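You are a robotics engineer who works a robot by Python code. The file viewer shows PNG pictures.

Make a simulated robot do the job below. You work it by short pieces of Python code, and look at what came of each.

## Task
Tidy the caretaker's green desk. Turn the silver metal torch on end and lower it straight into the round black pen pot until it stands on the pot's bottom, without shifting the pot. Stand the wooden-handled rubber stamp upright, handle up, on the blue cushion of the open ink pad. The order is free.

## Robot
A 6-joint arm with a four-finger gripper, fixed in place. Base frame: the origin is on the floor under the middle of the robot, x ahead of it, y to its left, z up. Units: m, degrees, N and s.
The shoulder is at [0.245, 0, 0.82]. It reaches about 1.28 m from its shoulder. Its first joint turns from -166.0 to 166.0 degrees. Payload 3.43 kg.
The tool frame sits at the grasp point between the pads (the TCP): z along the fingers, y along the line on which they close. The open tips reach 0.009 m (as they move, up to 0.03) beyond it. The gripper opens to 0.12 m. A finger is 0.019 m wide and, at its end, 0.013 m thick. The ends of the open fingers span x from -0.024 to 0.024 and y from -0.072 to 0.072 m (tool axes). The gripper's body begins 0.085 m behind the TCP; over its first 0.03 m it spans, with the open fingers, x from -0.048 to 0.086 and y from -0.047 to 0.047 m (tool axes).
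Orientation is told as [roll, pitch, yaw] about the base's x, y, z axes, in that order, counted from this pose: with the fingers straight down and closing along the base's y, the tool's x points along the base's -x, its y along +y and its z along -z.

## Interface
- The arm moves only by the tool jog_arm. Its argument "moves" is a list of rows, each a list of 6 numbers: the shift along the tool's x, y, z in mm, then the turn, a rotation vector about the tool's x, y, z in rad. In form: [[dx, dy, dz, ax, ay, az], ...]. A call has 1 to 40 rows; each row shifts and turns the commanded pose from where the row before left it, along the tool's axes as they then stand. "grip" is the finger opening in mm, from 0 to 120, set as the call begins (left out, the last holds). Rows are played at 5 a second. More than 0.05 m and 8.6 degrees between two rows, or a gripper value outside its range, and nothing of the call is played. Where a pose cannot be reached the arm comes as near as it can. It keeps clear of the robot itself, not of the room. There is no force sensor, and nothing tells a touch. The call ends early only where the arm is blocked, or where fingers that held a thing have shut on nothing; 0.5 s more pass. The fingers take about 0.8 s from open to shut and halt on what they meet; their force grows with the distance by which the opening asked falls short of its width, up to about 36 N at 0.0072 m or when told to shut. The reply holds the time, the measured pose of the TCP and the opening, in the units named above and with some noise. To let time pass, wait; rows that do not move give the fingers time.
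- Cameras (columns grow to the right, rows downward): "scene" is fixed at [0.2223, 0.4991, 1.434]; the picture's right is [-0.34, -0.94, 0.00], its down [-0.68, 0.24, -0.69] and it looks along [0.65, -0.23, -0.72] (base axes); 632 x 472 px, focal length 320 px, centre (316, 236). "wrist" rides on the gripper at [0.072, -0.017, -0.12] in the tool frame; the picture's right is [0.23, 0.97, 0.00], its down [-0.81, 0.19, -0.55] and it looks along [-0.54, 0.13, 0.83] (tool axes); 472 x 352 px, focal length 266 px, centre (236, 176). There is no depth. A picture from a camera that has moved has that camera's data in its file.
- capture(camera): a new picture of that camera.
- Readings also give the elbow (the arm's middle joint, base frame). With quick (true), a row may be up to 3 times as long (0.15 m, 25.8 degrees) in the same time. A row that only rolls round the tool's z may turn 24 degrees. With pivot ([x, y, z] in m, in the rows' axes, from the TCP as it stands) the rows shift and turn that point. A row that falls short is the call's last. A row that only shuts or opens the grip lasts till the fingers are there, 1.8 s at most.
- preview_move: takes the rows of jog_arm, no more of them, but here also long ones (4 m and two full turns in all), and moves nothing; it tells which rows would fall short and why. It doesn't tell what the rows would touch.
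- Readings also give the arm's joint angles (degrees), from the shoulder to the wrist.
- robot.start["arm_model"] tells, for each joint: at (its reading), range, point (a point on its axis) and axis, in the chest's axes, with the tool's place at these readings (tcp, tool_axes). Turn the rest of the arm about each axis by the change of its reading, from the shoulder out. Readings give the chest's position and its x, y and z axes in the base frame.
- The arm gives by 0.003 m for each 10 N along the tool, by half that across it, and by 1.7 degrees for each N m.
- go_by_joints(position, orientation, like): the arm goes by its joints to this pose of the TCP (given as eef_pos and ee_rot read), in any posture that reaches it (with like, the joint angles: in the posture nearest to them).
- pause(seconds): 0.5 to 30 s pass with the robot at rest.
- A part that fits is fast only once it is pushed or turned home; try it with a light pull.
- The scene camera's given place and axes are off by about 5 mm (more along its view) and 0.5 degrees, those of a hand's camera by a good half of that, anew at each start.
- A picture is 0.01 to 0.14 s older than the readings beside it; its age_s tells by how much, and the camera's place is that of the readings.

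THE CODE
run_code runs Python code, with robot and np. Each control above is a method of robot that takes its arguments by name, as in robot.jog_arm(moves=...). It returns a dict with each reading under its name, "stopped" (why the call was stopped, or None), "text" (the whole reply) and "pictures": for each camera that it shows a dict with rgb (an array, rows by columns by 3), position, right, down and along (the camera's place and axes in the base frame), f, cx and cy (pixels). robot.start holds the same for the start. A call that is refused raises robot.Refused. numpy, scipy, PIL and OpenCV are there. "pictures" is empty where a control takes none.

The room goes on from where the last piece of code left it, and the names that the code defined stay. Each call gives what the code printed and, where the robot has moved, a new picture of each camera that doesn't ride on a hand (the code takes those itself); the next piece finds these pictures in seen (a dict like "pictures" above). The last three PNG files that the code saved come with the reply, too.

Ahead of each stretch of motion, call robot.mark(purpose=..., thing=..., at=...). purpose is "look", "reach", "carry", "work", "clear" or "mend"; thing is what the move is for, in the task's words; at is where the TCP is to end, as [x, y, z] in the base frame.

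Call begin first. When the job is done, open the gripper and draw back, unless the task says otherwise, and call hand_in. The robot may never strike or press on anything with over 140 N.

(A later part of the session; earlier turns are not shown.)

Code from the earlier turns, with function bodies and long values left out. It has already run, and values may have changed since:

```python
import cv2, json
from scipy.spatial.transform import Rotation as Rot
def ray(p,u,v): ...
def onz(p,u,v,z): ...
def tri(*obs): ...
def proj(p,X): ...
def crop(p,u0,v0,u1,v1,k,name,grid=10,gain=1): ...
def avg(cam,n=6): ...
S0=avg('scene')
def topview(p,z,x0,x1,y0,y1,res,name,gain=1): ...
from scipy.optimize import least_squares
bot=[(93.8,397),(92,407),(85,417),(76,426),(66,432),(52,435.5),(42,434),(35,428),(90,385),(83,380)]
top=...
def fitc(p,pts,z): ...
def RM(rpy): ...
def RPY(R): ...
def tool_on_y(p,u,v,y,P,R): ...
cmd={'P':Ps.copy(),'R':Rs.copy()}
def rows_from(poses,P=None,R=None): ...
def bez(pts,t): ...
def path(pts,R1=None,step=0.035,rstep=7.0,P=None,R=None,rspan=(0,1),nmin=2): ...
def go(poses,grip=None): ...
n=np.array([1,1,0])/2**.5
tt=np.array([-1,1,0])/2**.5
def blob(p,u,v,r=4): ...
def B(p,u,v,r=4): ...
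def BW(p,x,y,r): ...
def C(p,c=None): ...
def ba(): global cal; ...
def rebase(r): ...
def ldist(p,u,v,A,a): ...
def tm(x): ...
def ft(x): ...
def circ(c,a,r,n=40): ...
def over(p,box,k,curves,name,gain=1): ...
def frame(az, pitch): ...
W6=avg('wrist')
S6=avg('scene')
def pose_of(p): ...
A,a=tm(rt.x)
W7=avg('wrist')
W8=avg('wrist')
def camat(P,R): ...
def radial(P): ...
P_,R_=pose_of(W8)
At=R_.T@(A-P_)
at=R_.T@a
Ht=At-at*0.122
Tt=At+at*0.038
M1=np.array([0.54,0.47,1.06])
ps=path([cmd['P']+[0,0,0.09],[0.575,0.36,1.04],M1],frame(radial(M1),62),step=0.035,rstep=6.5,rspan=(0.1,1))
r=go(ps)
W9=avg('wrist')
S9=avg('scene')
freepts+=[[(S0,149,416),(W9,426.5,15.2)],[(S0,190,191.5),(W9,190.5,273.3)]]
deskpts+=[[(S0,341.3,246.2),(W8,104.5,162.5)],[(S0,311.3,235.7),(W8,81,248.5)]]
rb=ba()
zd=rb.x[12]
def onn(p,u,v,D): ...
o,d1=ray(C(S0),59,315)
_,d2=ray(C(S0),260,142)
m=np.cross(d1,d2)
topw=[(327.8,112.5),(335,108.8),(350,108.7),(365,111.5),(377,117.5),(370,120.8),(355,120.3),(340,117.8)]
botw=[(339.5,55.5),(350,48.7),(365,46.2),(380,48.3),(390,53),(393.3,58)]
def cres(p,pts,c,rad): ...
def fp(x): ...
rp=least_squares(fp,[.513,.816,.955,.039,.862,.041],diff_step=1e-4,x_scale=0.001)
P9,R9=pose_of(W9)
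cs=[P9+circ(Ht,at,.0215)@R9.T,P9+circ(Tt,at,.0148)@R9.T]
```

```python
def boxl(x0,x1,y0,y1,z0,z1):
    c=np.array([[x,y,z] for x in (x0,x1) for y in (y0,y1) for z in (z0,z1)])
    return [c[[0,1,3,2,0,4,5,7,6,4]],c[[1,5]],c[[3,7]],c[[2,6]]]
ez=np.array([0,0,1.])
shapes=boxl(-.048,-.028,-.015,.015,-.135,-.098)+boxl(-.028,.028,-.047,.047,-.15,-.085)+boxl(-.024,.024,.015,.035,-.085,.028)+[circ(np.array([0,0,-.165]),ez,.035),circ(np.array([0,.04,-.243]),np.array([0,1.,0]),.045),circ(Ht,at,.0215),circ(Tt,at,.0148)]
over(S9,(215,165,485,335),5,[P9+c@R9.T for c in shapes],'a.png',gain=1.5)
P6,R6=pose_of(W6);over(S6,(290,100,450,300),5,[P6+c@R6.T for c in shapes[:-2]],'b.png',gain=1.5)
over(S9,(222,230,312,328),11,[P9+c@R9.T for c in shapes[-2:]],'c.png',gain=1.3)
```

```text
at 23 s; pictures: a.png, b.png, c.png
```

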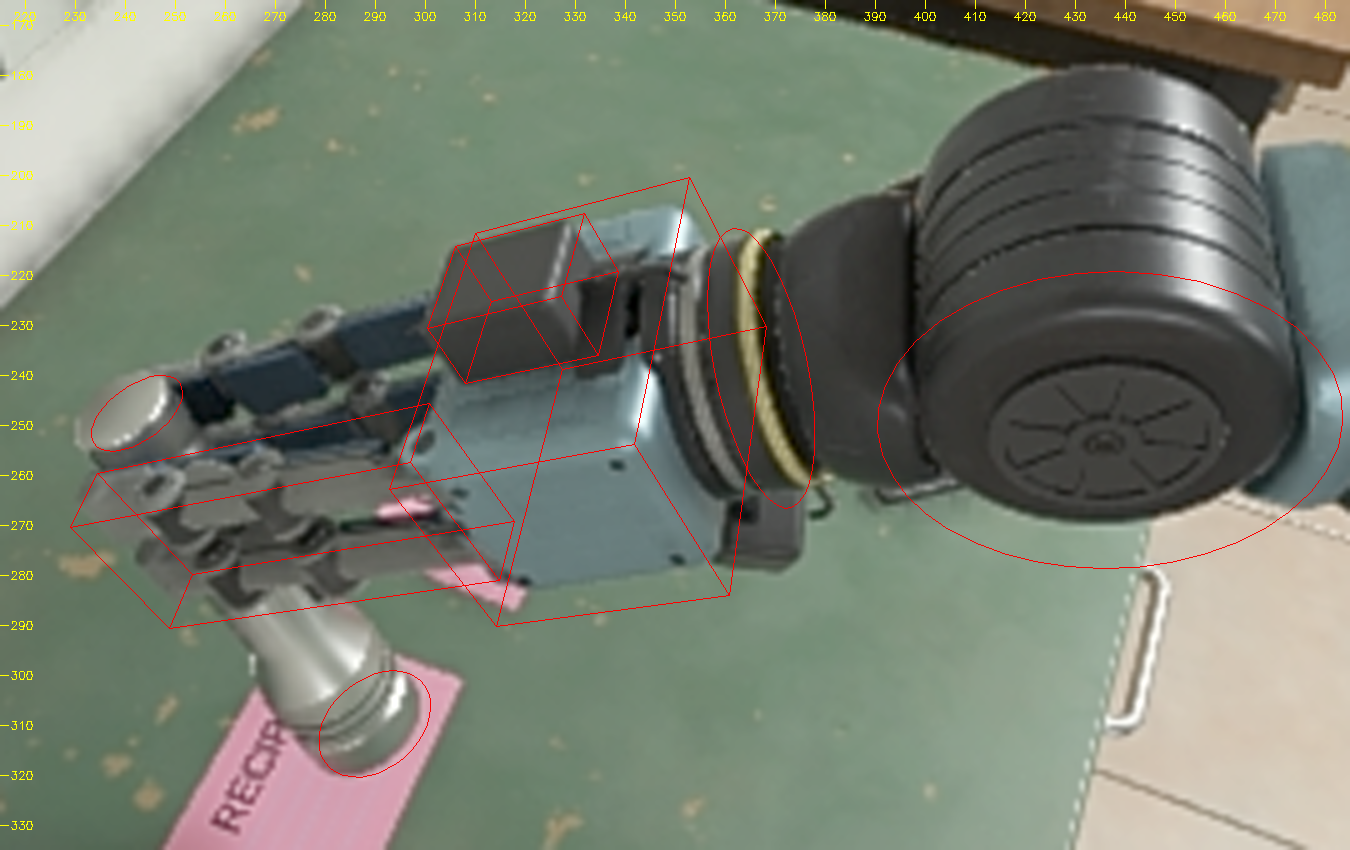

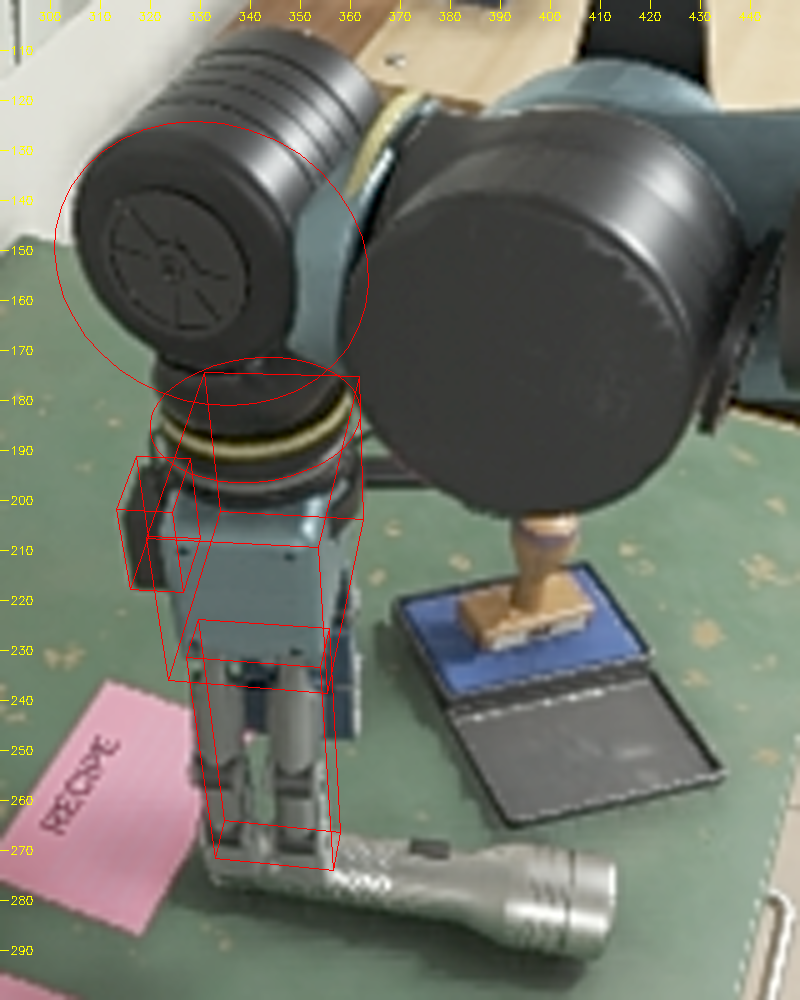

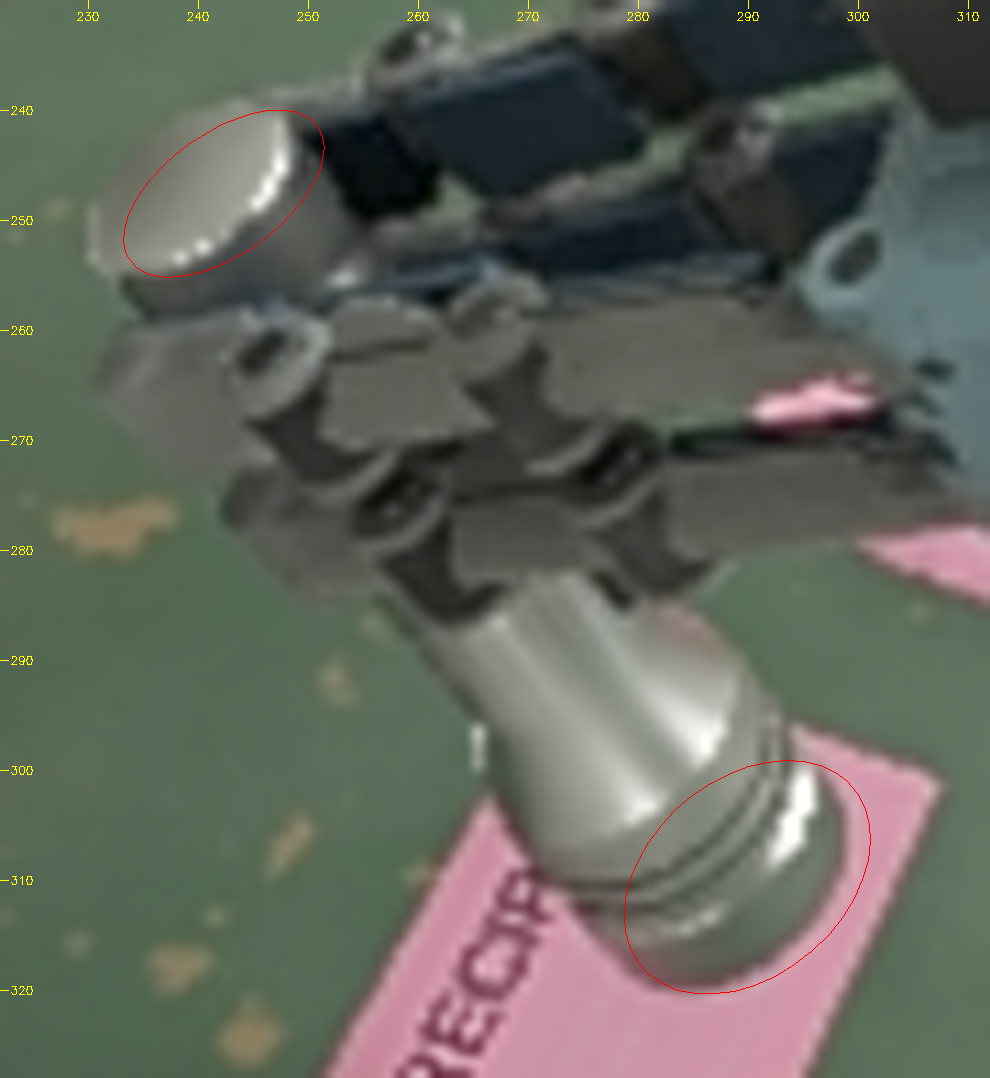

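```python
def boxp(x0,x1,y0,y1,z0,z1,st=0.006):
    g=[np.linspace(a_,b_,max(2,int(abs(b_-a_)/st)+1)) for a_,b_ in [(x0,x1),(y0,y1),(z0,z1)]]
    Q=np.stack(np.meshgrid(*g,indexing='ij'),-1);mk=np.ones(Q.shape[:3],bool);mk[1:-1,1:-1,1:-1]=False;return Q[mk]
Ht2=Ht+np.array([-0.0005,0,0.001]);L=0.161
def torchp(H,ax): return np.vstack([circ(H+ax*s_,ax,np.interp(s_,[0,0.04,0.058,L],[.0218,.0218,.015,.015]),36) for s_ in np.linspace(0,L,55)])
def handp(w=0.03): return np.vstack([boxp(-.049,-.028,-.016,.016,-.138,-.097),boxp(-.026,.026,-.044,.044,-.15,-.085),boxp(-.024,.024,w/2,w/2+.017,-.085,.029),boxp(-.024,.024,-w/2-.017,-w/2,-.085,.029),boxp(.03,.095,-.035,.0,-.155,-.105)]+[circ(np.array([0,0,z]),ez,.036,24) for z in np.linspace(-.15,-.21,6)]+[circ(np.array([0,0,z]),ez,.052,24) for z in np.linspace(-.21,-.28,6)])
TP=torchp(Ht2,at);HP=handp()
POT=np.array([0.514,0.820]);RIM=0.954;UND=1.120
def clear(P,R,pts=None):
    X=P+(np.vstack([TP,HP]) if pts is None else pts)@R.T;N=X@n;Z=X[:,2]
    def q(n0,z0):
        dn=n0-N;dz=z0-Z;return np.where((dn>0)|(dz>0),np.hypot(np.maximum(dn,0),np.maximum(dz,0)),np.maximum(dn,dz)).min()
    cab=min(q(0.824,UND),q(0.817,1.132),q(0.793,1.15))
    rr=np.linalg.norm(X[:,:2]-POT,axis=1);pot=(np.hypot(rr-0.0391,np.maximum(Z-(RIM-0.002),0))-0.002).min()
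    return np.array([cab,pot,0.985-N.max(),Z.min()-0.864])
def ori(az,ap,g): return frame(az,85.03+ap)@Rot.from_euler('z',g,degrees=True).as_matrix()
AZ=50
for ap,g in [(22,55),(22,48),(22,40),(20,30),(18,20),(15,10),(12,5),(8,2),(4,0),(0,0),(35,0),(30,20),(30,35)]:
    R=ori(AZ,ap,g);best=None
    P=np.array([*POT,0.95])-R@Ht2
    for k in range(6): P[2]+=clear(P,R)[0]-0.011
    X=P+TP@R.T
    print(ap,g,'tilt',np.degrees(np.arccos((R@at)[2])).round(1),'head z',(P+R@Ht2)[2].round(4),'low',X[:,2].min().round(4),'P',P.round(3),clear(P,R).round(4))
```

```text
22 55 tilt 58.6 head z 1.0007 low 0.9821 P [0.562 0.714 1.062] [0.011  0.0381 0.0203 0.0667]
22 48 tilt 52.3 head z 0.9891 low 0.9719 P [0.552 0.717 1.062] [0.011  0.0295 0.0205 0.0667]
22 40 tilt 45.2 head z 0.978 low 0.9626 P [0.54  0.723 1.063] [0.011  0.0222 0.0206 0.0628]
20 30 tilt 35.8 head z 0.9664 low 0.9536 P [0.526 0.734 1.066] [0.011  0.0163 0.0207 0.0654]
18 20 tilt 26.8 head z 0.9586 low 0.9487 P [0.511 0.748 1.069] [0.011  0.0141 0.0207 0.0718]
15 10 tilt 18.0 head z 0.9513 low 0.9445 P [0.498 0.766 1.071] [0.011  0.0132 0.0206 0.0805]
12 5 tilt 13.0 head z 0.9488 low 0.9439 P [0.493 0.778 1.072] [0.011  0.0136 0.0204 0.0799]
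8 2 tilt 8.3 head z 0.9475 low 0.9444 P [0.494 0.789 1.074] [0.011  0.0143 0.0202 0.0804]
4 0 tilt 4.0 head z 0.9299 low 0.9283 P [0.496 0.798 1.059] [0.011  0.0137 0.02   0.0643]
0 0 tilt 0.2 head z 0.9206 low 0.9206 P [0.502 0.805 1.051] [0.011  0.0153 0.02   0.0566]
35 0 tilt 35.0 head z 0.9685 low 0.9561 P [0.456 0.751 1.065] [0.011  0.0177 0.0239 0.0155]
30 20 tilt 35.8 head z 0.9696 low 0.9569 P [0.497 0.732 1.066] [0.011  0.0182 0.0222 0.0366]
30 35 tilt 45.4 head z 0.9797 low 0.9642 P [0.524 0.718 1.062] [0.011  0.0234 0.0215 0.0327]
at 23 s; pictures: none, as the robot has not moved
```

```python
Rc=Rot.from_euler('y',-0.0133).as_matrix()
def wristj(P,R):
    Wc=Rc.T@(P-R[:,2]*0.243-np.array([0.255,0,0.8166]));a1=np.arctan2(Wc[1],Wc[0]+0.0109)
    Wc=P-R[:,2]*0.243;a1=np.arctan2(Wc[1],Wc[0]-0.245)
    M=Rot.from_euler('z',-a1).as_matrix()@R@frame(0,90).T
    e=Rot.from_matrix(M).as_euler('XYX',degrees=True);return np.round([-np.degrees(a1),*e],0)
print(wristj(P9,R9))
AZ=46
def station(ap,g,top=0.011,off=(0,0,0)):
    R=ori(AZ,ap,g);P=np.array([*POT,0.95])-R@Ht2
    for k in range(6): P[2]+=clear(P,R)[0]-top
    return P+np.array(off),R
for ap,g in [(14,52),(14,48),(14,40),(14,30),(14,20),(13,10),(11,5),(8,2),(4,0),(0,0)]:
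    P,R=station(ap,g);X=P+TP@R.T
    print(ap,g,'tilt',np.degrees(np.arccos((R@at)[2])).round(1),'head z',(P+R@Ht2)[2].round(4),'low',X[:,2].min().round(4),'P',P.round(3),clear(P,R).round(4),wristj(P,R))
P1,R1=station(14,50,0.024,-0.045*tt-0.06*n);print(P1,clear(P1,R1),wristj(P1,R1))
rebase(r);cmd['P']=(cmd['P']+P9)/2
ps=path([[0.54,0.56,1.045],P1],R1,step=0.03,rstep=5)
for p,R in ps: print(p.round(3),clear(p,R).round(3),wristj(p,R))
fin=station(0,0);fin=(fin[0]-[0,0,0.06],fin[1])
print(robot.preview_move(moves=rows_from(ps+[station(14,50,0.015),station(14,30),station(13,10),station(0,0),fin]))['text'])
```

```text
[-58.   1.  28.  -1.]
14 52 tilt 53.7 head z 0.9916 low 0.974 P [0.557 0.719 1.065] [0.011  0.0313 0.0203 0.0916] [ -75. -108.   30.  158.]
14 48 tilt 49.9 head z 0.985 low 0.9683 P [0.553 0.722 1.065] [0.011  0.0266 0.0203 0.0883] [ -76. -108.   31.  153.]
14 40 tilt 42.3 head z 0.9735 low 0.9589 P [0.542 0.73  1.066] [0.011  0.0197 0.0204 0.0836] [ -77. -107.   32.  145.]
14 30 tilt 33.0 head z 0.963 low 0.9511 P [0.527 0.741 1.068] [0.011  0.015  0.0205 0.0813] [ -79. -106.   34.  134.]
14 20 tilt 24.4 head z 0.9562 low 0.9472 P [0.512 0.754 1.071] [0.011  0.0135 0.0205 0.0823] [ -80. -106.   35.  123.]
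13 10 tilt 16.4 head z 0.9503 low 0.9442 P [0.497 0.77  1.071] [0.011  0.0133 0.0205 0.0802] [ -82. -104.   37.  111.]
11 5 tilt 12.1 head z 0.9484 low 0.9439 P [0.492 0.781 1.073] [0.011  0.0137 0.0203 0.0799] [ -83. -100.   37.  103.]
8 2 tilt 8.3 head z 0.9475 low 0.9444 P [0.492 0.79  1.074] [0.011  0.0143 0.0201 0.0804] [-83. -95.  37.  96.]
4 0 tilt 4.0 head z 0.9305 low 0.9289 P [0.494 0.8   1.059] [0.011  0.0137 0.02   0.0649] [-83. -88.  37.  89.]
0 0 tilt 0.2 head z 0.9206 low 0.9206 P [0.501 0.806 1.051] [0.011  0.0153 0.0199 0.0566] [-82. -82.  36.  83.]
[0.54440539 0.64655805 1.05200309] [0.024      0.03115419 0.08030091 0.07688833] [ -74. -108.   30.  156.]
[0.538 0.474 1.06 ] [0.08  0.283 0.227 0.06 ] [-58.   1.  27.  -0.]
[0.538 0.48  1.059] [0.076 0.277 0.222 0.058] [-58.   0.  25.   2.]
[0.539 0.488 1.058] [0.072 0.269 0.217 0.057] [-59.  -1.  24.   6.]
[0.539 0.497 1.056] [0.067 0.258 0.211 0.056] [-60.  -3.  22.  11.]
[0.539 0.508 1.055] [0.062 0.244 0.204 0.055] [-61.  -6.  19.  17.]
[0.539 0.52  1.054] [0.057 0.226 0.196 0.055] [-62. -12.  17.  26.]
[0.54  0.532 1.053] [0.051 0.205 0.188 0.055] [-63. -20.  15.  38.]
[0.54  0.545 1.051] [0.046 0.181 0.179 0.056] [-64. -33.  13.  55.]
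[0.541 0.559 1.051] [0.042 0.158 0.17  0.058] [-66. -49.  12.  75.]
[0.541 0.572 1.05 ] [0.037 0.135 0.162 0.06 ] [-67. -66.  13.  95.]
[0.542 0.585 1.05 ] [0.034 0.113 0.15  0.064] [-68. -80.  15. 112.]
[0.542 0.598 1.05 ] [0.032 0.092 0.137 0.069] [-70. -90.  17. 126.]
[0.543 0.609 1.05 ] [0.03  0.074 0.123 0.073] [-71. -97.  20. 135.]
[0.543 0.62  1.05 ] [0.028 0.059 0.111 0.078] [ -72. -101.   22.  142.]
[0.544 0.629 1.051] [0.027 0.047 0.101 0.079] [ -73. -104.   25.  148.]
[0.544 0.636 1.051] [0.026 0.039 0.092 0.078] [ -73. -106.   27.  152.]
[0.544 0.642 1.052] [0.025 0.034 0.085 0.077] [ -74. -108.   28.  154.]
[0.544 0.647 1.052] [0.024 0.031 0.08  0.077] [ -74. -108.   30.  156.]
every row is in reach
at 23 s; pictures: scene
```

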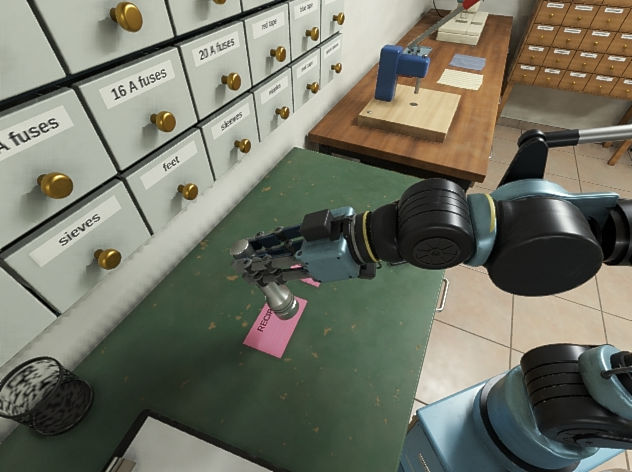

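```python
ps=path([[0.54,0.56,1.04],P1],R1,step=0.03,rstep=4.2)
robot.mark(purpose='carry',thing='silver metal torch',at=[0.504,0.804,0.995])
r=go(ps)
W10=avg('wrist');W10['kind']='w';S10=avg('scene');S10['kind']='s'
P10,R10=pose_of(W10);print(P10,RPY(R10),np.degrees(Rot.from_matrix(R1.T@R10).as_rotvec()),clear(P10,R10))
def ntz(N,T_,Z): return N*n+T_*tt+Z*ez
world=[circ(np.array([*POT,RIM-.002]),ez,.0391),circ(np.array([*POT,0.86]),ez,.041)]
cabl=[np.array([ntz(1.0,t_,UND) for t_ in np.linspace(-0.2,0.4,20)]+[ntz(N_,0.4,UND) for N_ in np.linspace(1.0,0.83,5)]),np.array([ntz(0.826,t_,UND) for t_ in np.linspace(-0.02,0.15,20)])]
over(W10,(0,0,472,352),3,cabl,'a.png',gain=1.4)
over(S10,(0,280,260,472),5,world+[P10+circ(Ht2,at,.0215)@R10.T],'b.png',gain=1.4)
```

```text
time_s: 27.3
eef_pos: [0.5438, 0.647, 1.0515]
ee_rot: [101.7, -39.4, -51.5]
gripper_width: 0.0296
joint angles: [-75.9, 7.0, 0.0, 132.0, -108.7, 31.2, 155.5]
elbow: [0.2574, 0.0584, 1.3161]
joints allow a turn about the tool's z of: [10.0, -320.0]
chest position: [0.255, 0.0002, 0.8166]
chest axes: [[0.9999, 0.0, -0.0133], [0.0, 1.0, -0.0001], [0.0133, 0.0001, 0.9999]] | stopped None
cmd [0.5444 0.6466 1.052 ] [101.7 -39.4 -51.5]
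[0.54480639 0.64691111 1.04880473] [101.62469225 -39.45341719 -51.50693513] [ 0.09823829  0.00614199 -0.04641814] [0.02723073 0.02895043 0.0797635  0.07385037]
at 27 s; pictures: scene, a.png, b.png
```

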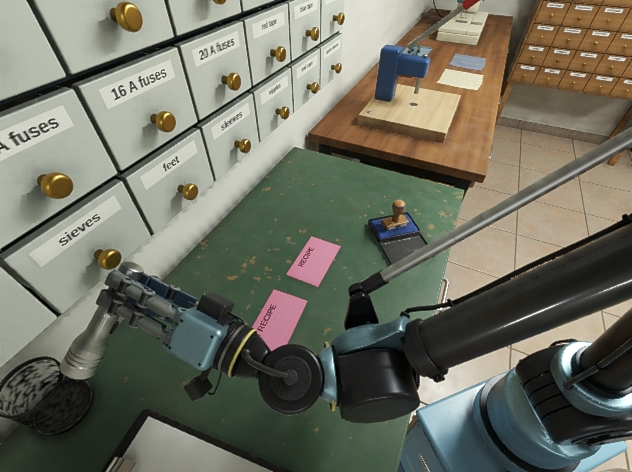

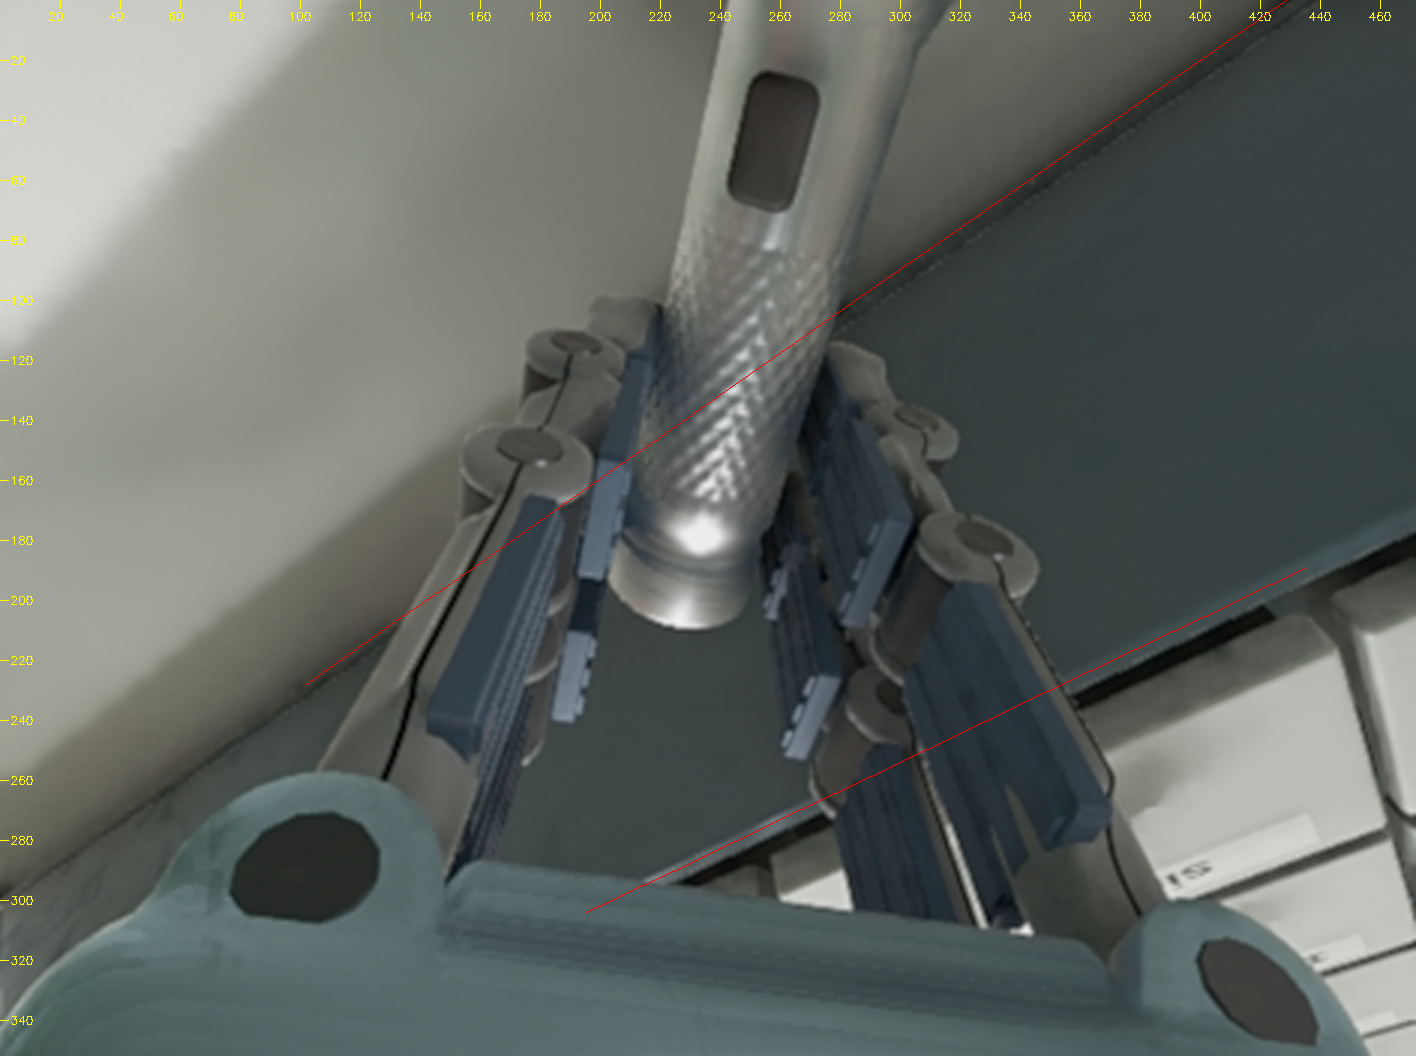

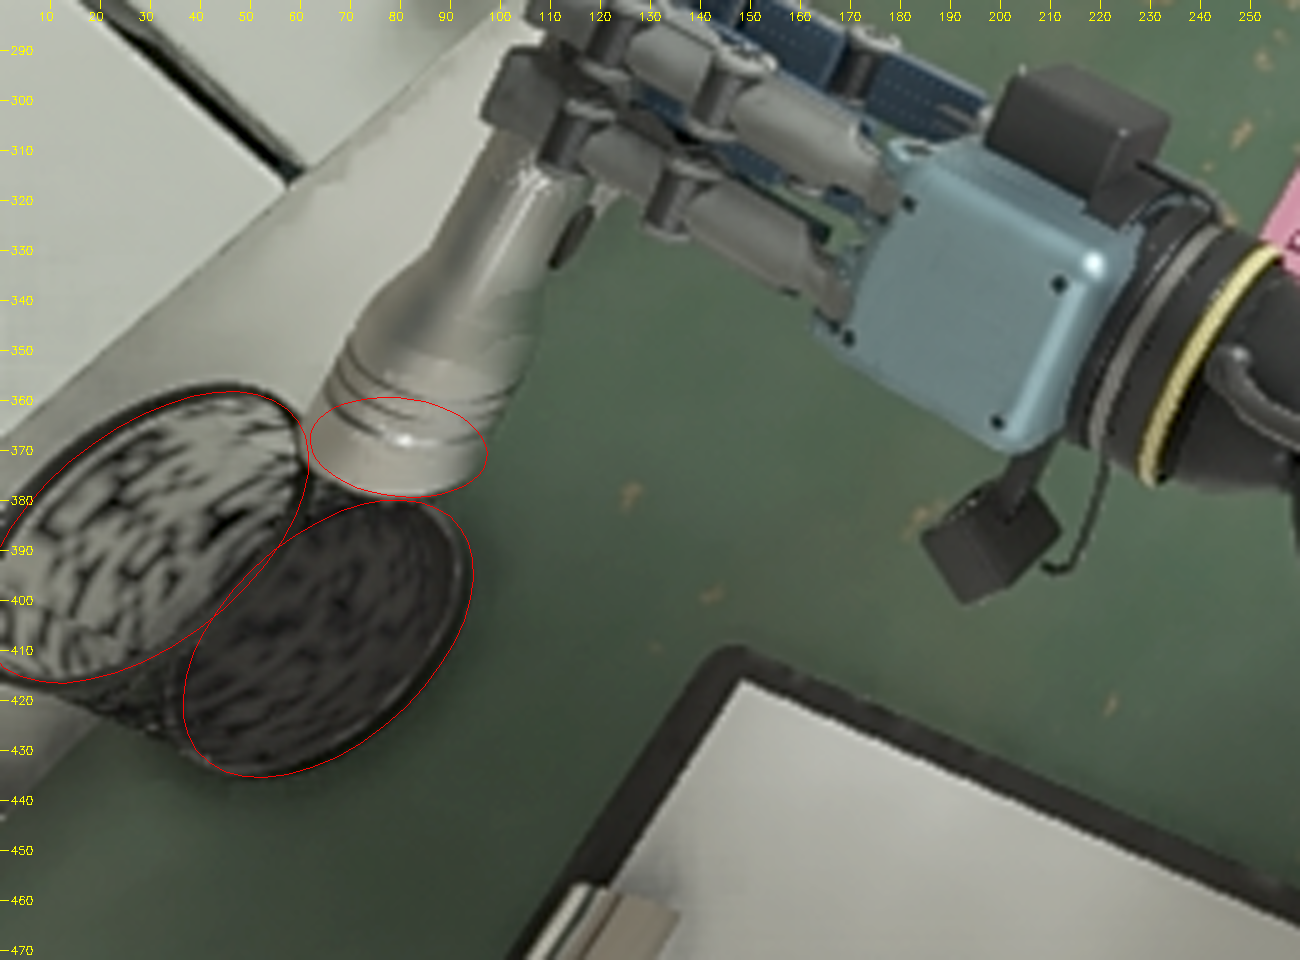

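```python
def edge(p1,e1,p2,pts):
    o,d1=ray(C(p1),*e1[0]);_,d2=ray(C(p1),*e1[1]);m=np.cross(d1,d2)
    for uv in pts:
        o2,d=ray(C(p2),*uv);X=o2+d*((o-o2)@m)/(d@m);print('  ',np.round([X@n,X@tt,X[2]],4))
print('front');edge(W9,[(0,196),(468,247.5)],W10,[(212,293),(270,266),(356,224),(471,169.5)])
print('back');edge(W9,[(0,160),(380,216)],W10,[(100,232),(285,108),(436,0)])
from scipy.interpolate import PchipInterpolator as PI
def st2(az,ap,g,top):
    R=ori(az,ap,g);P=np.array([*POT,0.95])-R@Ht2
    for k in range(8): P[2]+=clear(P,R)[0]-top
    return (P+R@Ht2)[2]
for k in [(46,14,50,.015),(47,14,44,.013),(49,14,36,.012),(51,14,28,.011),(53,14,20,.011),(55,13,12,.011),(57,10,5,.012),(59,5,1,.012),(60,0,0,.013)]: print(k,round(st2(*k),4))
```

```text
front
   [ 0.8293 -0.0054  1.1216]
   [0.8283 0.0449 1.1213]
   [0.8286 0.106  1.1212]
   [0.8279 0.1693 1.1209]
back
   [ 0.9967 -0.2056  1.1218]
   [0.9836 0.1034 1.1184]
   [0.9905 0.2592 1.1189]
(46, 14, 50, 0.015) 0.9842
(47, 14, 44, 0.013) 0.9769
(49, 14, 36, 0.012) 0.9678
(51, 14, 28, 0.011) 0.9614
(53, 14, 20, 0.011) 0.9562
(55, 13, 12, 0.011) 0.9511
(57, 10, 5, 0.012) 0.9472
(59, 5, 1, 0.012) 0.9309
(60, 0, 0, 0.013) 0.918
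at 27 s; pictures: none, as the robot has not moved
```

```python
def keyposes(ts,keys,N):
    f=PI(ts,np.array(keys));out=[]
    u=np.arange(1,N+1)/N;u=0.5*u+0.5*(0.5-0.5*np.cos(np.pi*u))
    for t in u*ts[-1]:
        k=f(t);R=ori(*k[3:]);out.append((k[:3]-R@Ht2,R))
    return out
H0=cmd['P']+cmd['R']@Ht2;PC=np.array([0.5135,0.819])
ps=keyposes([0,1,2],[[*H0,46,14,50],[*((H0[:2]+PC)/2),0.984,46,14,50],[*PC,0.983,46,14,49]],7)
for p,R in ps: print(p.round(3),clear(p,R).round(3),wristj(p,R))
r=go(ps)
W11=avg('wrist');W11['kind']='w';S11=avg('scene');S11['kind']='s'
P11,R11=pose_of(W11);print(P11,clear(P11,R11),P11+R11@Ht2)
over(S11,(0,280,200,472),6,world+[P11+circ(Ht2,at,.0215)@R11.T],'b.png',gain=1.4)
crop(W11,0,0,472,352,2,'a.png',grid=20,gain=1.4)
```

```text
[0.545 0.654 1.055] [0.021 0.028 0.075 0.079] [ -74. -108.   30.  156.]
[0.547 0.664 1.058] [0.018 0.023 0.066 0.083] [ -75. -108.   30.  156.]
[0.549 0.676 1.06 ] [0.016 0.018 0.056 0.085] [ -75. -108.   30.  156.]
[0.55  0.69  1.061] [0.015 0.013 0.045 0.086] [ -75. -108.   30.  156.]
[0.552 0.703 1.061] [0.015 0.015 0.035 0.086] [ -75. -108.   30.  155.]
[0.553 0.713 1.061] [0.015 0.02  0.027 0.086] [ -75. -108.   31.  155.]
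[0.553 0.721 1.061] [0.015 0.025 0.021 0.086] [ -76. -108.   31.  154.]
time_s: 29.1
eef_pos: [0.5556, 0.7218, 1.0599]
ee_rot: [101.7, -40.3, -51.6]
gripper_width: 0.0296
joint angles: [-76.8, 13.9, 0.0, 128.6, -108.1, 32.0, 154.0]
elbow: [0.2725, 0.1158, 1.3033]
joints allow a turn about the tool's z of: [10.0, -320.0]
chest position: [0.255, 0.0002, 0.8166]
chest axes: [[0.9999, 0.0, -0.0133], [0.0, 1.0, -0.0001], [0.0133, 0.0001, 0.9999]] | stopped None
cmd [0.5533 0.7206 1.0615] [101.9 -40.4 -51.8]
[0.55473665 0.72266419 1.05926154] [0.0168848  0.02349852 0.01932211 0.08406625] [0.51451063 0.82087796 0.98080308]
at 29 s; pictures: scene, b.png, a.png
```

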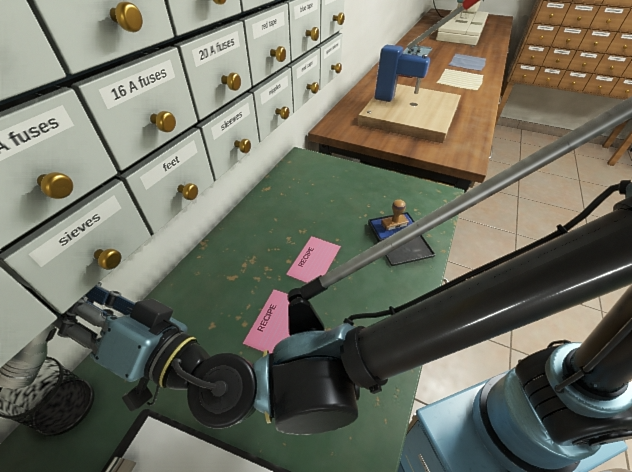

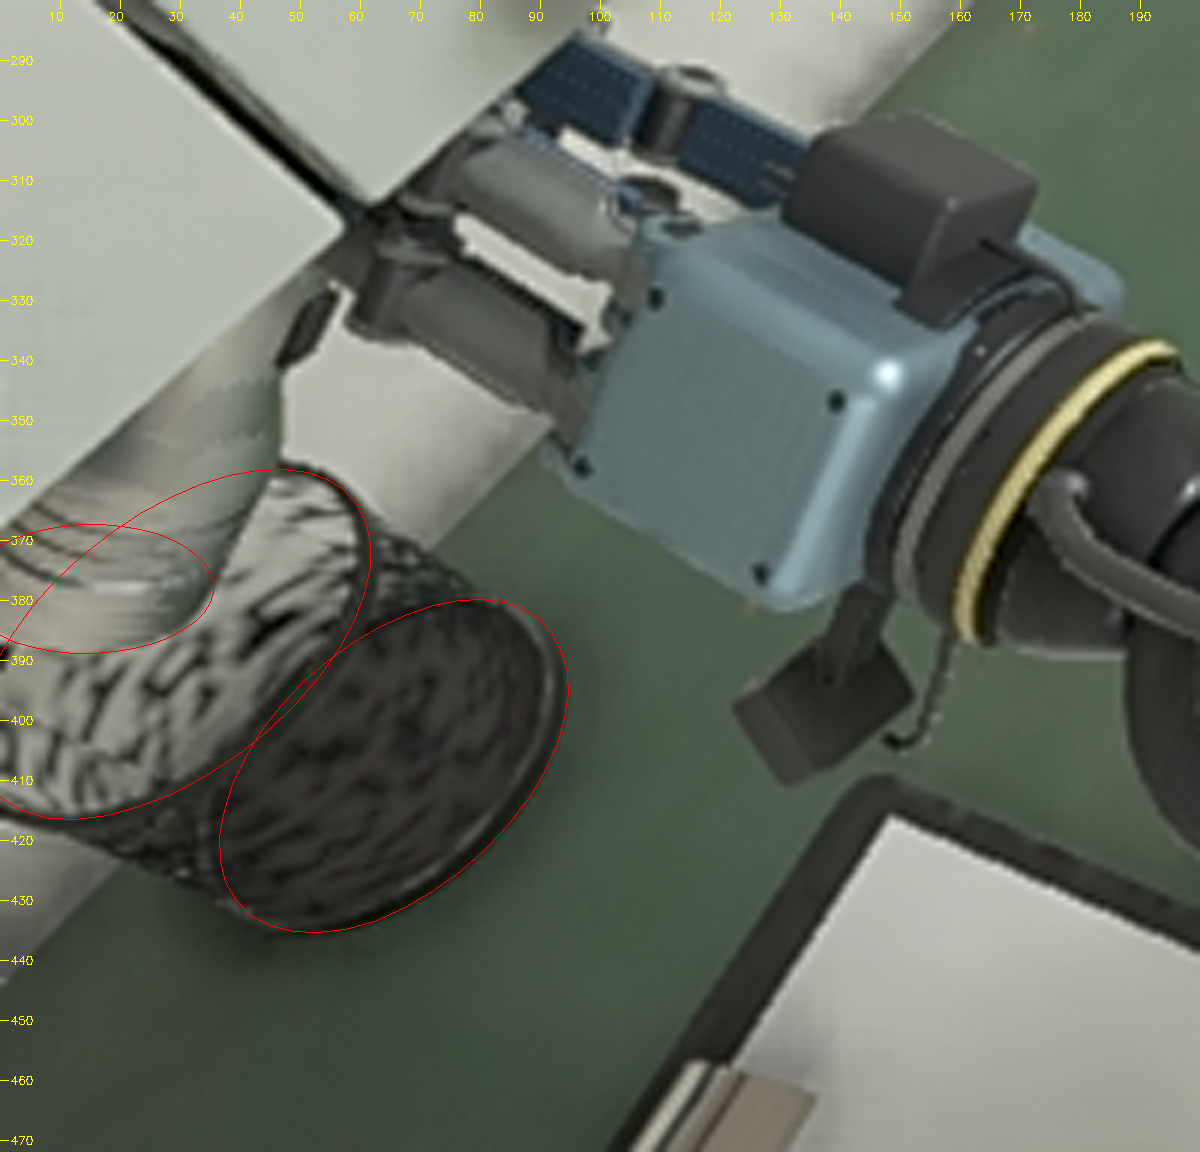

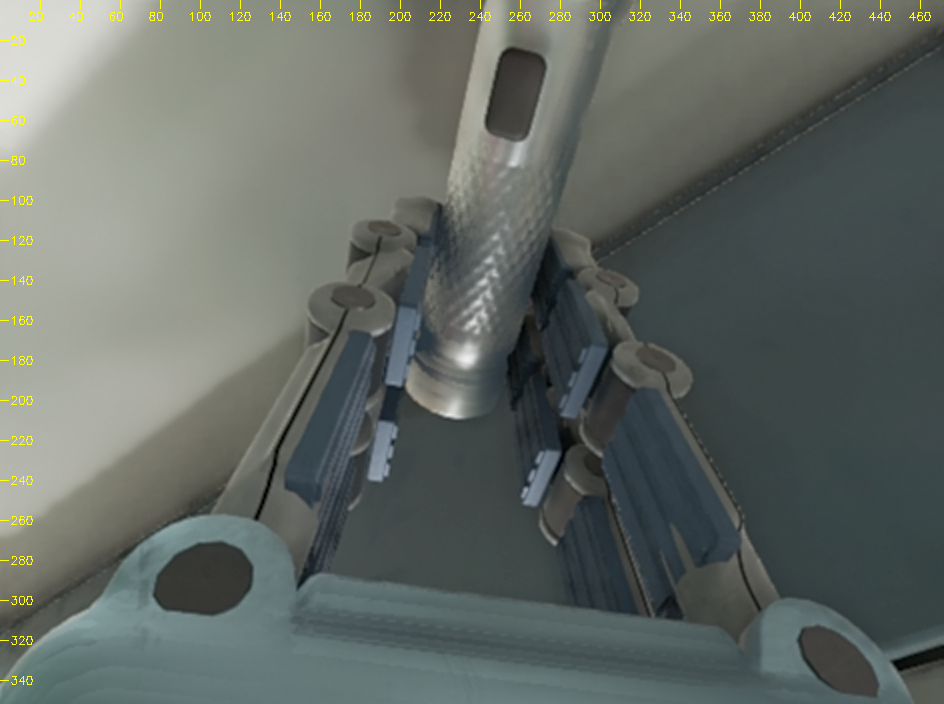

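```python
H0=cmd['P']+cmd['R']@Ht2;PC=np.array([0.512,0.8185])
keys=[[*H0,46,14,49],[*PC,0.968,49,14,36],[*PC,0.956,53,14,20],[*PC,0.946,57,10,5],[*PC,0.930,59,5,0.5],[*PC,0.916,60,0,0],[*PC,0.878,60,0,0]]
ps=keyposes([0,1,2.2,3.5,4.3,5.0,6.2],keys,27)
cl=np.array([clear(p,R) for p,R in ps]);print(cl.min(0))
rw=np.array(rows_from(ps));print(np.linalg.norm(rw[:,:3],axis=1).max(),np.degrees(np.linalg.norm(rw[:,3:],axis=1)).max(),[wristj(*q).tolist() for q in ps[::3]])
pv=robot.preview_move(moves=rows_from(ps))['text'];print(pv)
if cl.min()>0.0095 and 'every row' in pv:
    r=go(ps)
    W12=avg('wrist');W12['kind']='w';S12=avg('scene');S12['kind']='s'
    P12,R12=pose_of(W12);print(P12,clear(P12,R12),P12+R12@Ht2,R12@at)
    over(S12,(0,320,160,472),7,world+[P12+circ(Ht2,at,.0215)@R12.T],'b.png',gain=1.4)
    crop(W12,0,0,472,352,2,'a.png',grid=20,gain=1.4)
```

```text
[0.01039528 0.01079284 0.02162442 0.01399599]
7.656877437938181 3.7923820680402263 [[-76.0, -108.0, 30.0, 153.0], [-76.0, -109.0, 29.0, 147.0], [-76.0, -110.0, 28.0, 140.0], [-77.0, -111.0, 26.0, 131.0], [-78.0, -109.0, 24.0, 118.0], [-78.0, -99.0, 20.0, 101.0], [-77.0, -80.0, 18.0, 80.0], [-77.0, -73.0, 18.0, 74.0], [-77.0, -73.0, 18.0, 74.0]]
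every row is in reach
time_s: 35.1
eef_pos: [0.5039, 0.8021, 1.0086]
ee_rot: [1.0, -85.1, 58.8]
gripper_width: 0.0296
joint angles: [-78.3, 17.5, 0.0, 126.2, -76.3, 19.1, 76.5]
elbow: [0.2746, 0.1469, 1.2961]
joints allow a turn about the tool's z of: [100.0, -240.0]
chest position: [0.255, 0.0002, 0.8166]
chest axes: [[0.9999, 0.0, -0.0133], [0.0, 1.0, -0.0001], [0.0133, 0.0001, 0.9999]] | stopped None
cmd [0.5025 0.802  1.0086] [ -0. -85.  60.]
[0.50443679 0.80276981 1.00668082] [0.05463545 0.01463301 0.02050109 0.01201766] [0.51378143 0.81942294 0.87608543] [ 0.00233131 -0.00206345  0.99999162]
at 35 s; pictures: scene, b.png, a.png
```

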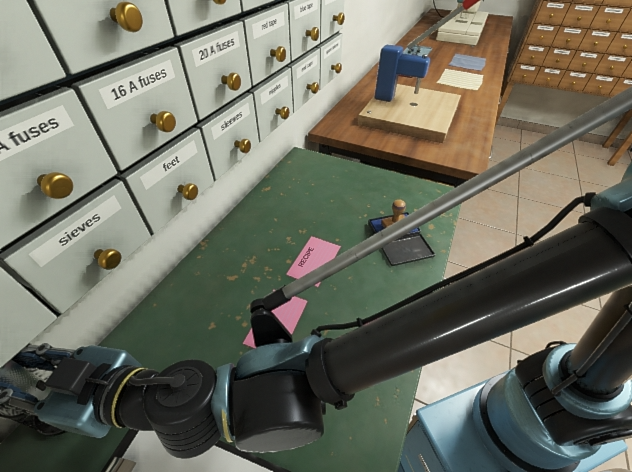

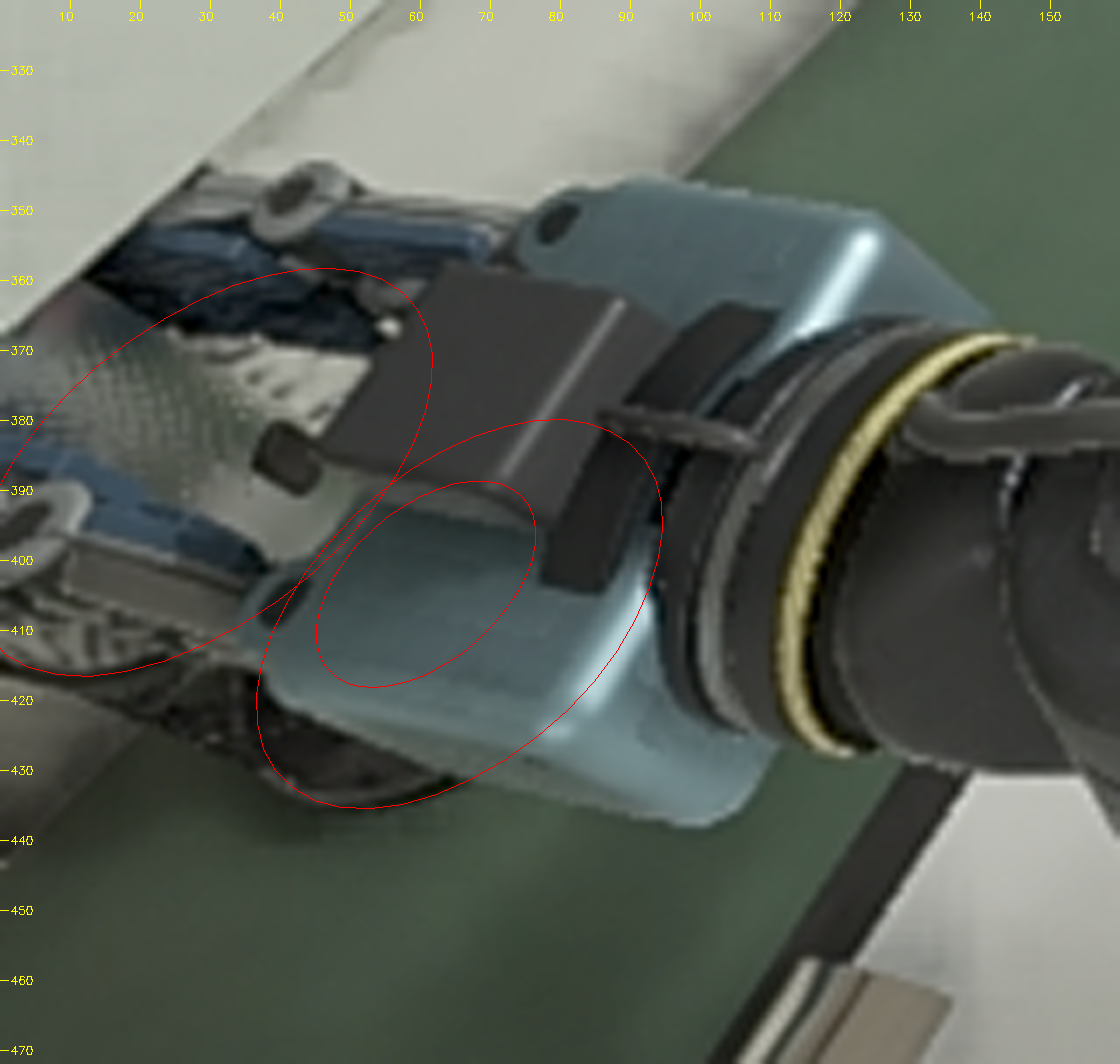

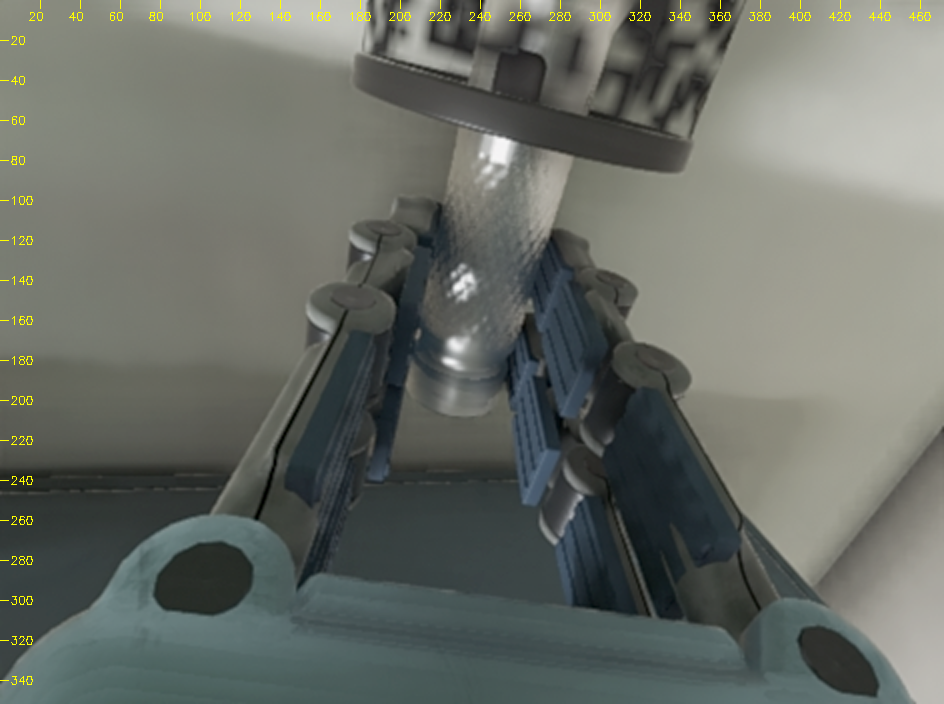

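```python
rimw=[(177.5,42),(200,52.5),(250,67.5),(300,79.5),(330,85),(344.5,84)]
rr=least_squares(lambda x:cres(W12,rimw,x,0.0405),[.514,.82,.954],diff_step=1e-4,x_scale=0.001);print(rr.x,np.round(rr.fun,1))
r=go(path([cmd['P']-[0,0,0.0125]],step=0.004))
W13=avg('wrist');W13['kind']='w'
P13,R13=pose_of(W13);print(P13,P13-P12,P13+R13@Ht2,np.degrees(Rot.from_matrix(R12.T@R13).as_rotvec()))
over(W13,(150,0,400,230),4,[circ(rr.x,ez,0.0405)],'a.png',gain=1.4);over(W12,(150,0,400,230),4,[circ(rr.x,ez,0.0405)],'b.png',gain=1.4)
```

```text
[0.5110815  0.81606951 0.95595293] [0.2 0.5 0.4 0.2 0.4 0.3]
time_s: 36.3
eef_pos: [0.5035, 0.8029, 0.9953]
ee_rot: [-0.8, -85.3, 60.5]
gripper_width: 0.0296
joint angles: [-78.3, 18.5, 0.0, 127.9, -76.8, 19.1, 76.8]
elbow: [0.2774, 0.1526, 1.2938]
joints allow a turn about the tool's z of: [100.0, -240.0]
chest position: [0.2549, 0.0002, 0.8167]
chest axes: [[0.9999, 0.0, -0.0132], [0.0, 1.0, -0.0001], [0.0132, 0.0001, 0.9999]] | stopped None
cmd [0.5025 0.802  0.9961] [ -0. -85.  60.]
[0.50451797 0.80275538 0.99432697] [ 8.11832333e-05 -1.44281143e-05 -1.23538538e-02] [0.51450448 0.81942204 0.86378081] [-0.07748646 -0.14784165 -0.26199471]
at 36 s; pictures: scene, a.png, b.png
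```

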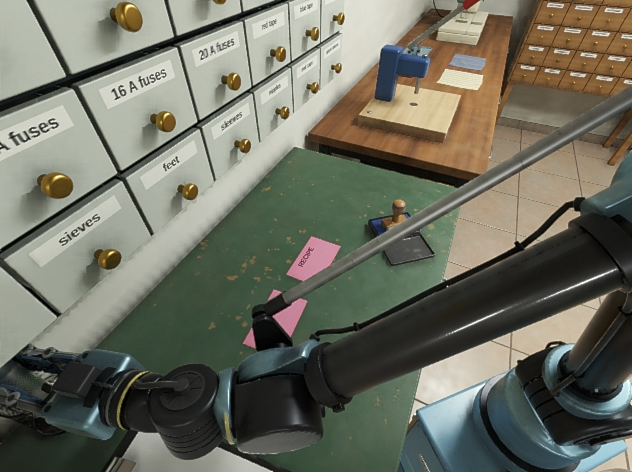

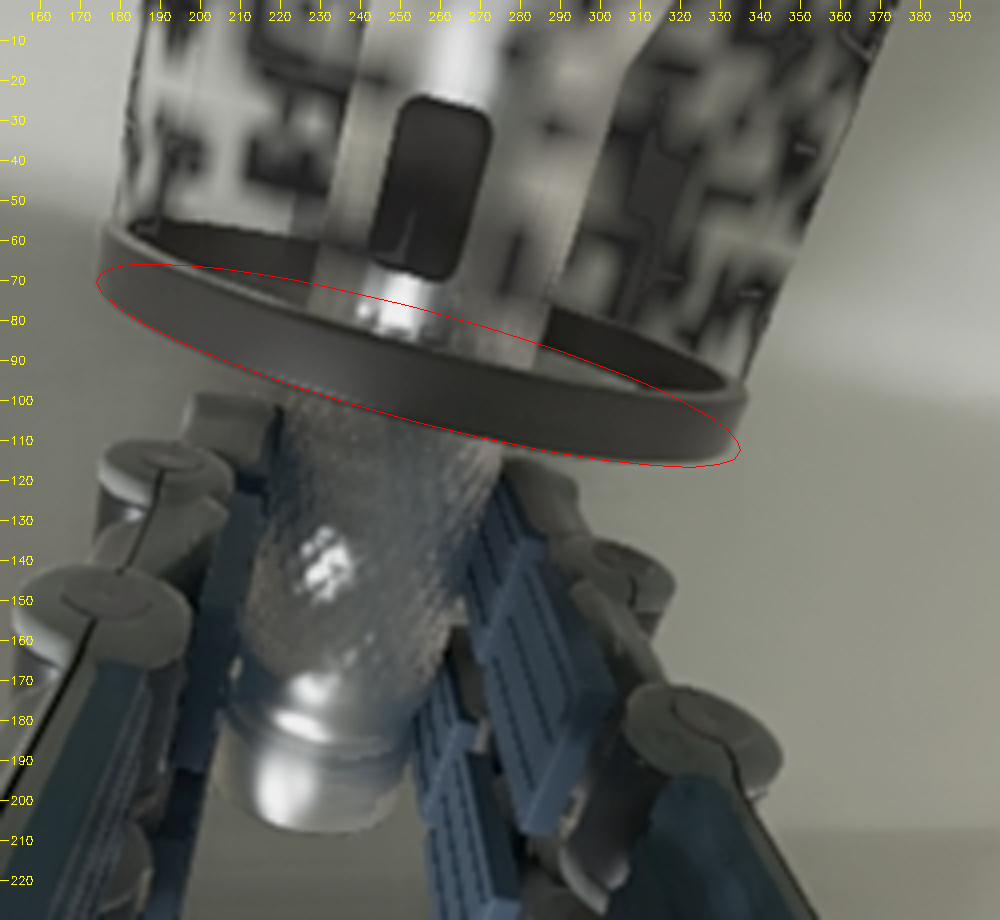

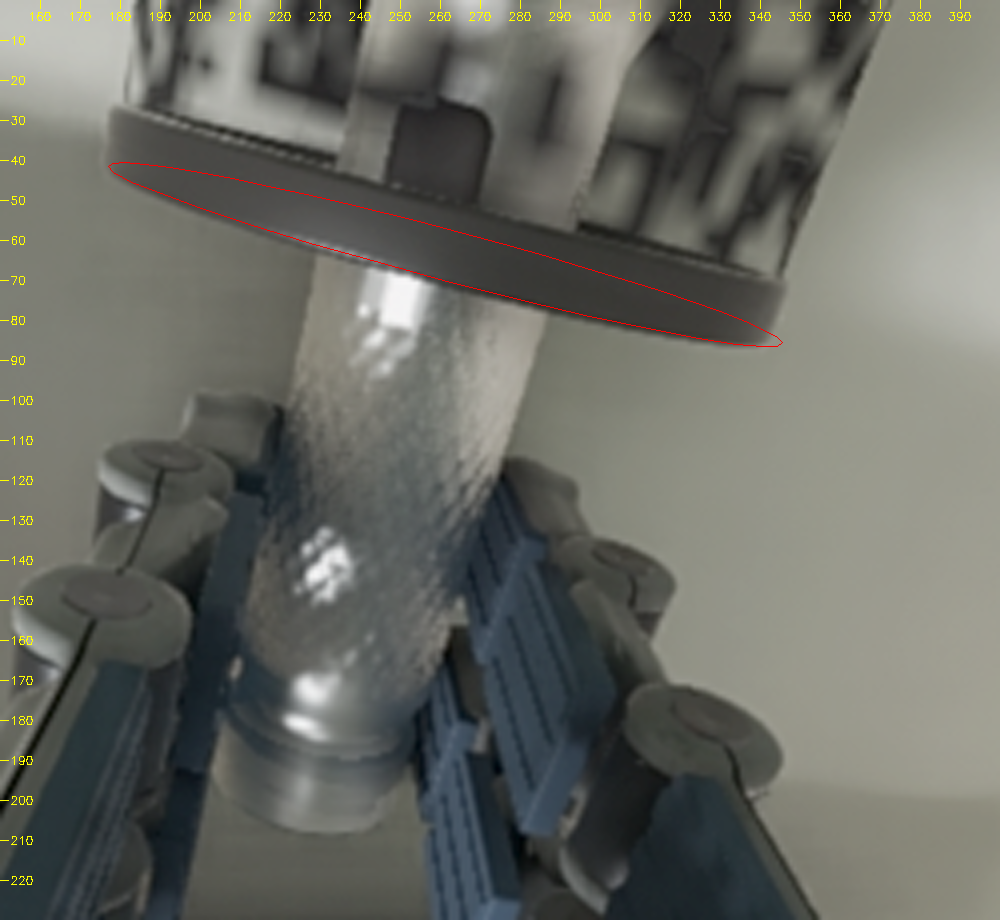

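```python
r=go(path([cmd['P']-[0,0,0.002]],step=0.004))
W14=avg('wrist');W14['kind']='w'
P14,R14=pose_of(W14);print(P14,P14-P13,P14+R14@Ht2,np.degrees(Rot.from_matrix(R13.T@R14).as_rotvec()),R14@at)
def shift(a_,b_,box):
    u0,v0,u1,v1=box;g=[cv2.cvtColor(x['rgb'],cv2.COLOR_RGB2GRAY).astype(np.float32)[v0:v1,u0:u1] for x in (a_,b_)]
    return cv2.findTransformECC(g[0],g[1],np.eye(2,3,dtype=np.float32),cv2.MOTION_TRANSLATION)[1][:,2]
print('pot px',shift(W13,W14,(300,40,370,115)),'tail px',shift(W13,W14,(205,165,255,215)))
crop(W14,150,0,400,230,4,'a.png',gain=1.4)
```

```text
time_s: 36.8
eef_pos: [0.5035, 0.8026, 0.9951]
ee_rot: [-0.3, -85.5, 60.2]
gripper_width: 0.0296
joint angles: [-78.2, 18.5, 0.0, 128.0, -77.1, 19.0, 77.1]
elbow: [0.2761, 0.1552, 1.2904]
joints allow a turn about the tool's z of: [100.0, -240.0]
chest position: [0.2548, -0.0, 0.8167]
chest axes: [[0.9999, 0.0, -0.0131], [0.0, 1.0, 0.0002], [0.0131, -0.0002, 0.9999]] | stopped None
cmd [0.5025 0.802  0.9941] [ -0. -85.  60.]
[0.50490745 0.80164789 0.99452602] [ 0.00038947 -0.00110749  0.00019905] [0.51484939 0.81878021 0.86403675] [-0.02415516 -0.16643763  0.11650598] [-0.00249269 -0.00558813  0.99997775]
pot px [-0.32938927  0.14126924] tail px [-0.03661554  0.03786755]
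at 37 s; pictures: scene, a.png
```

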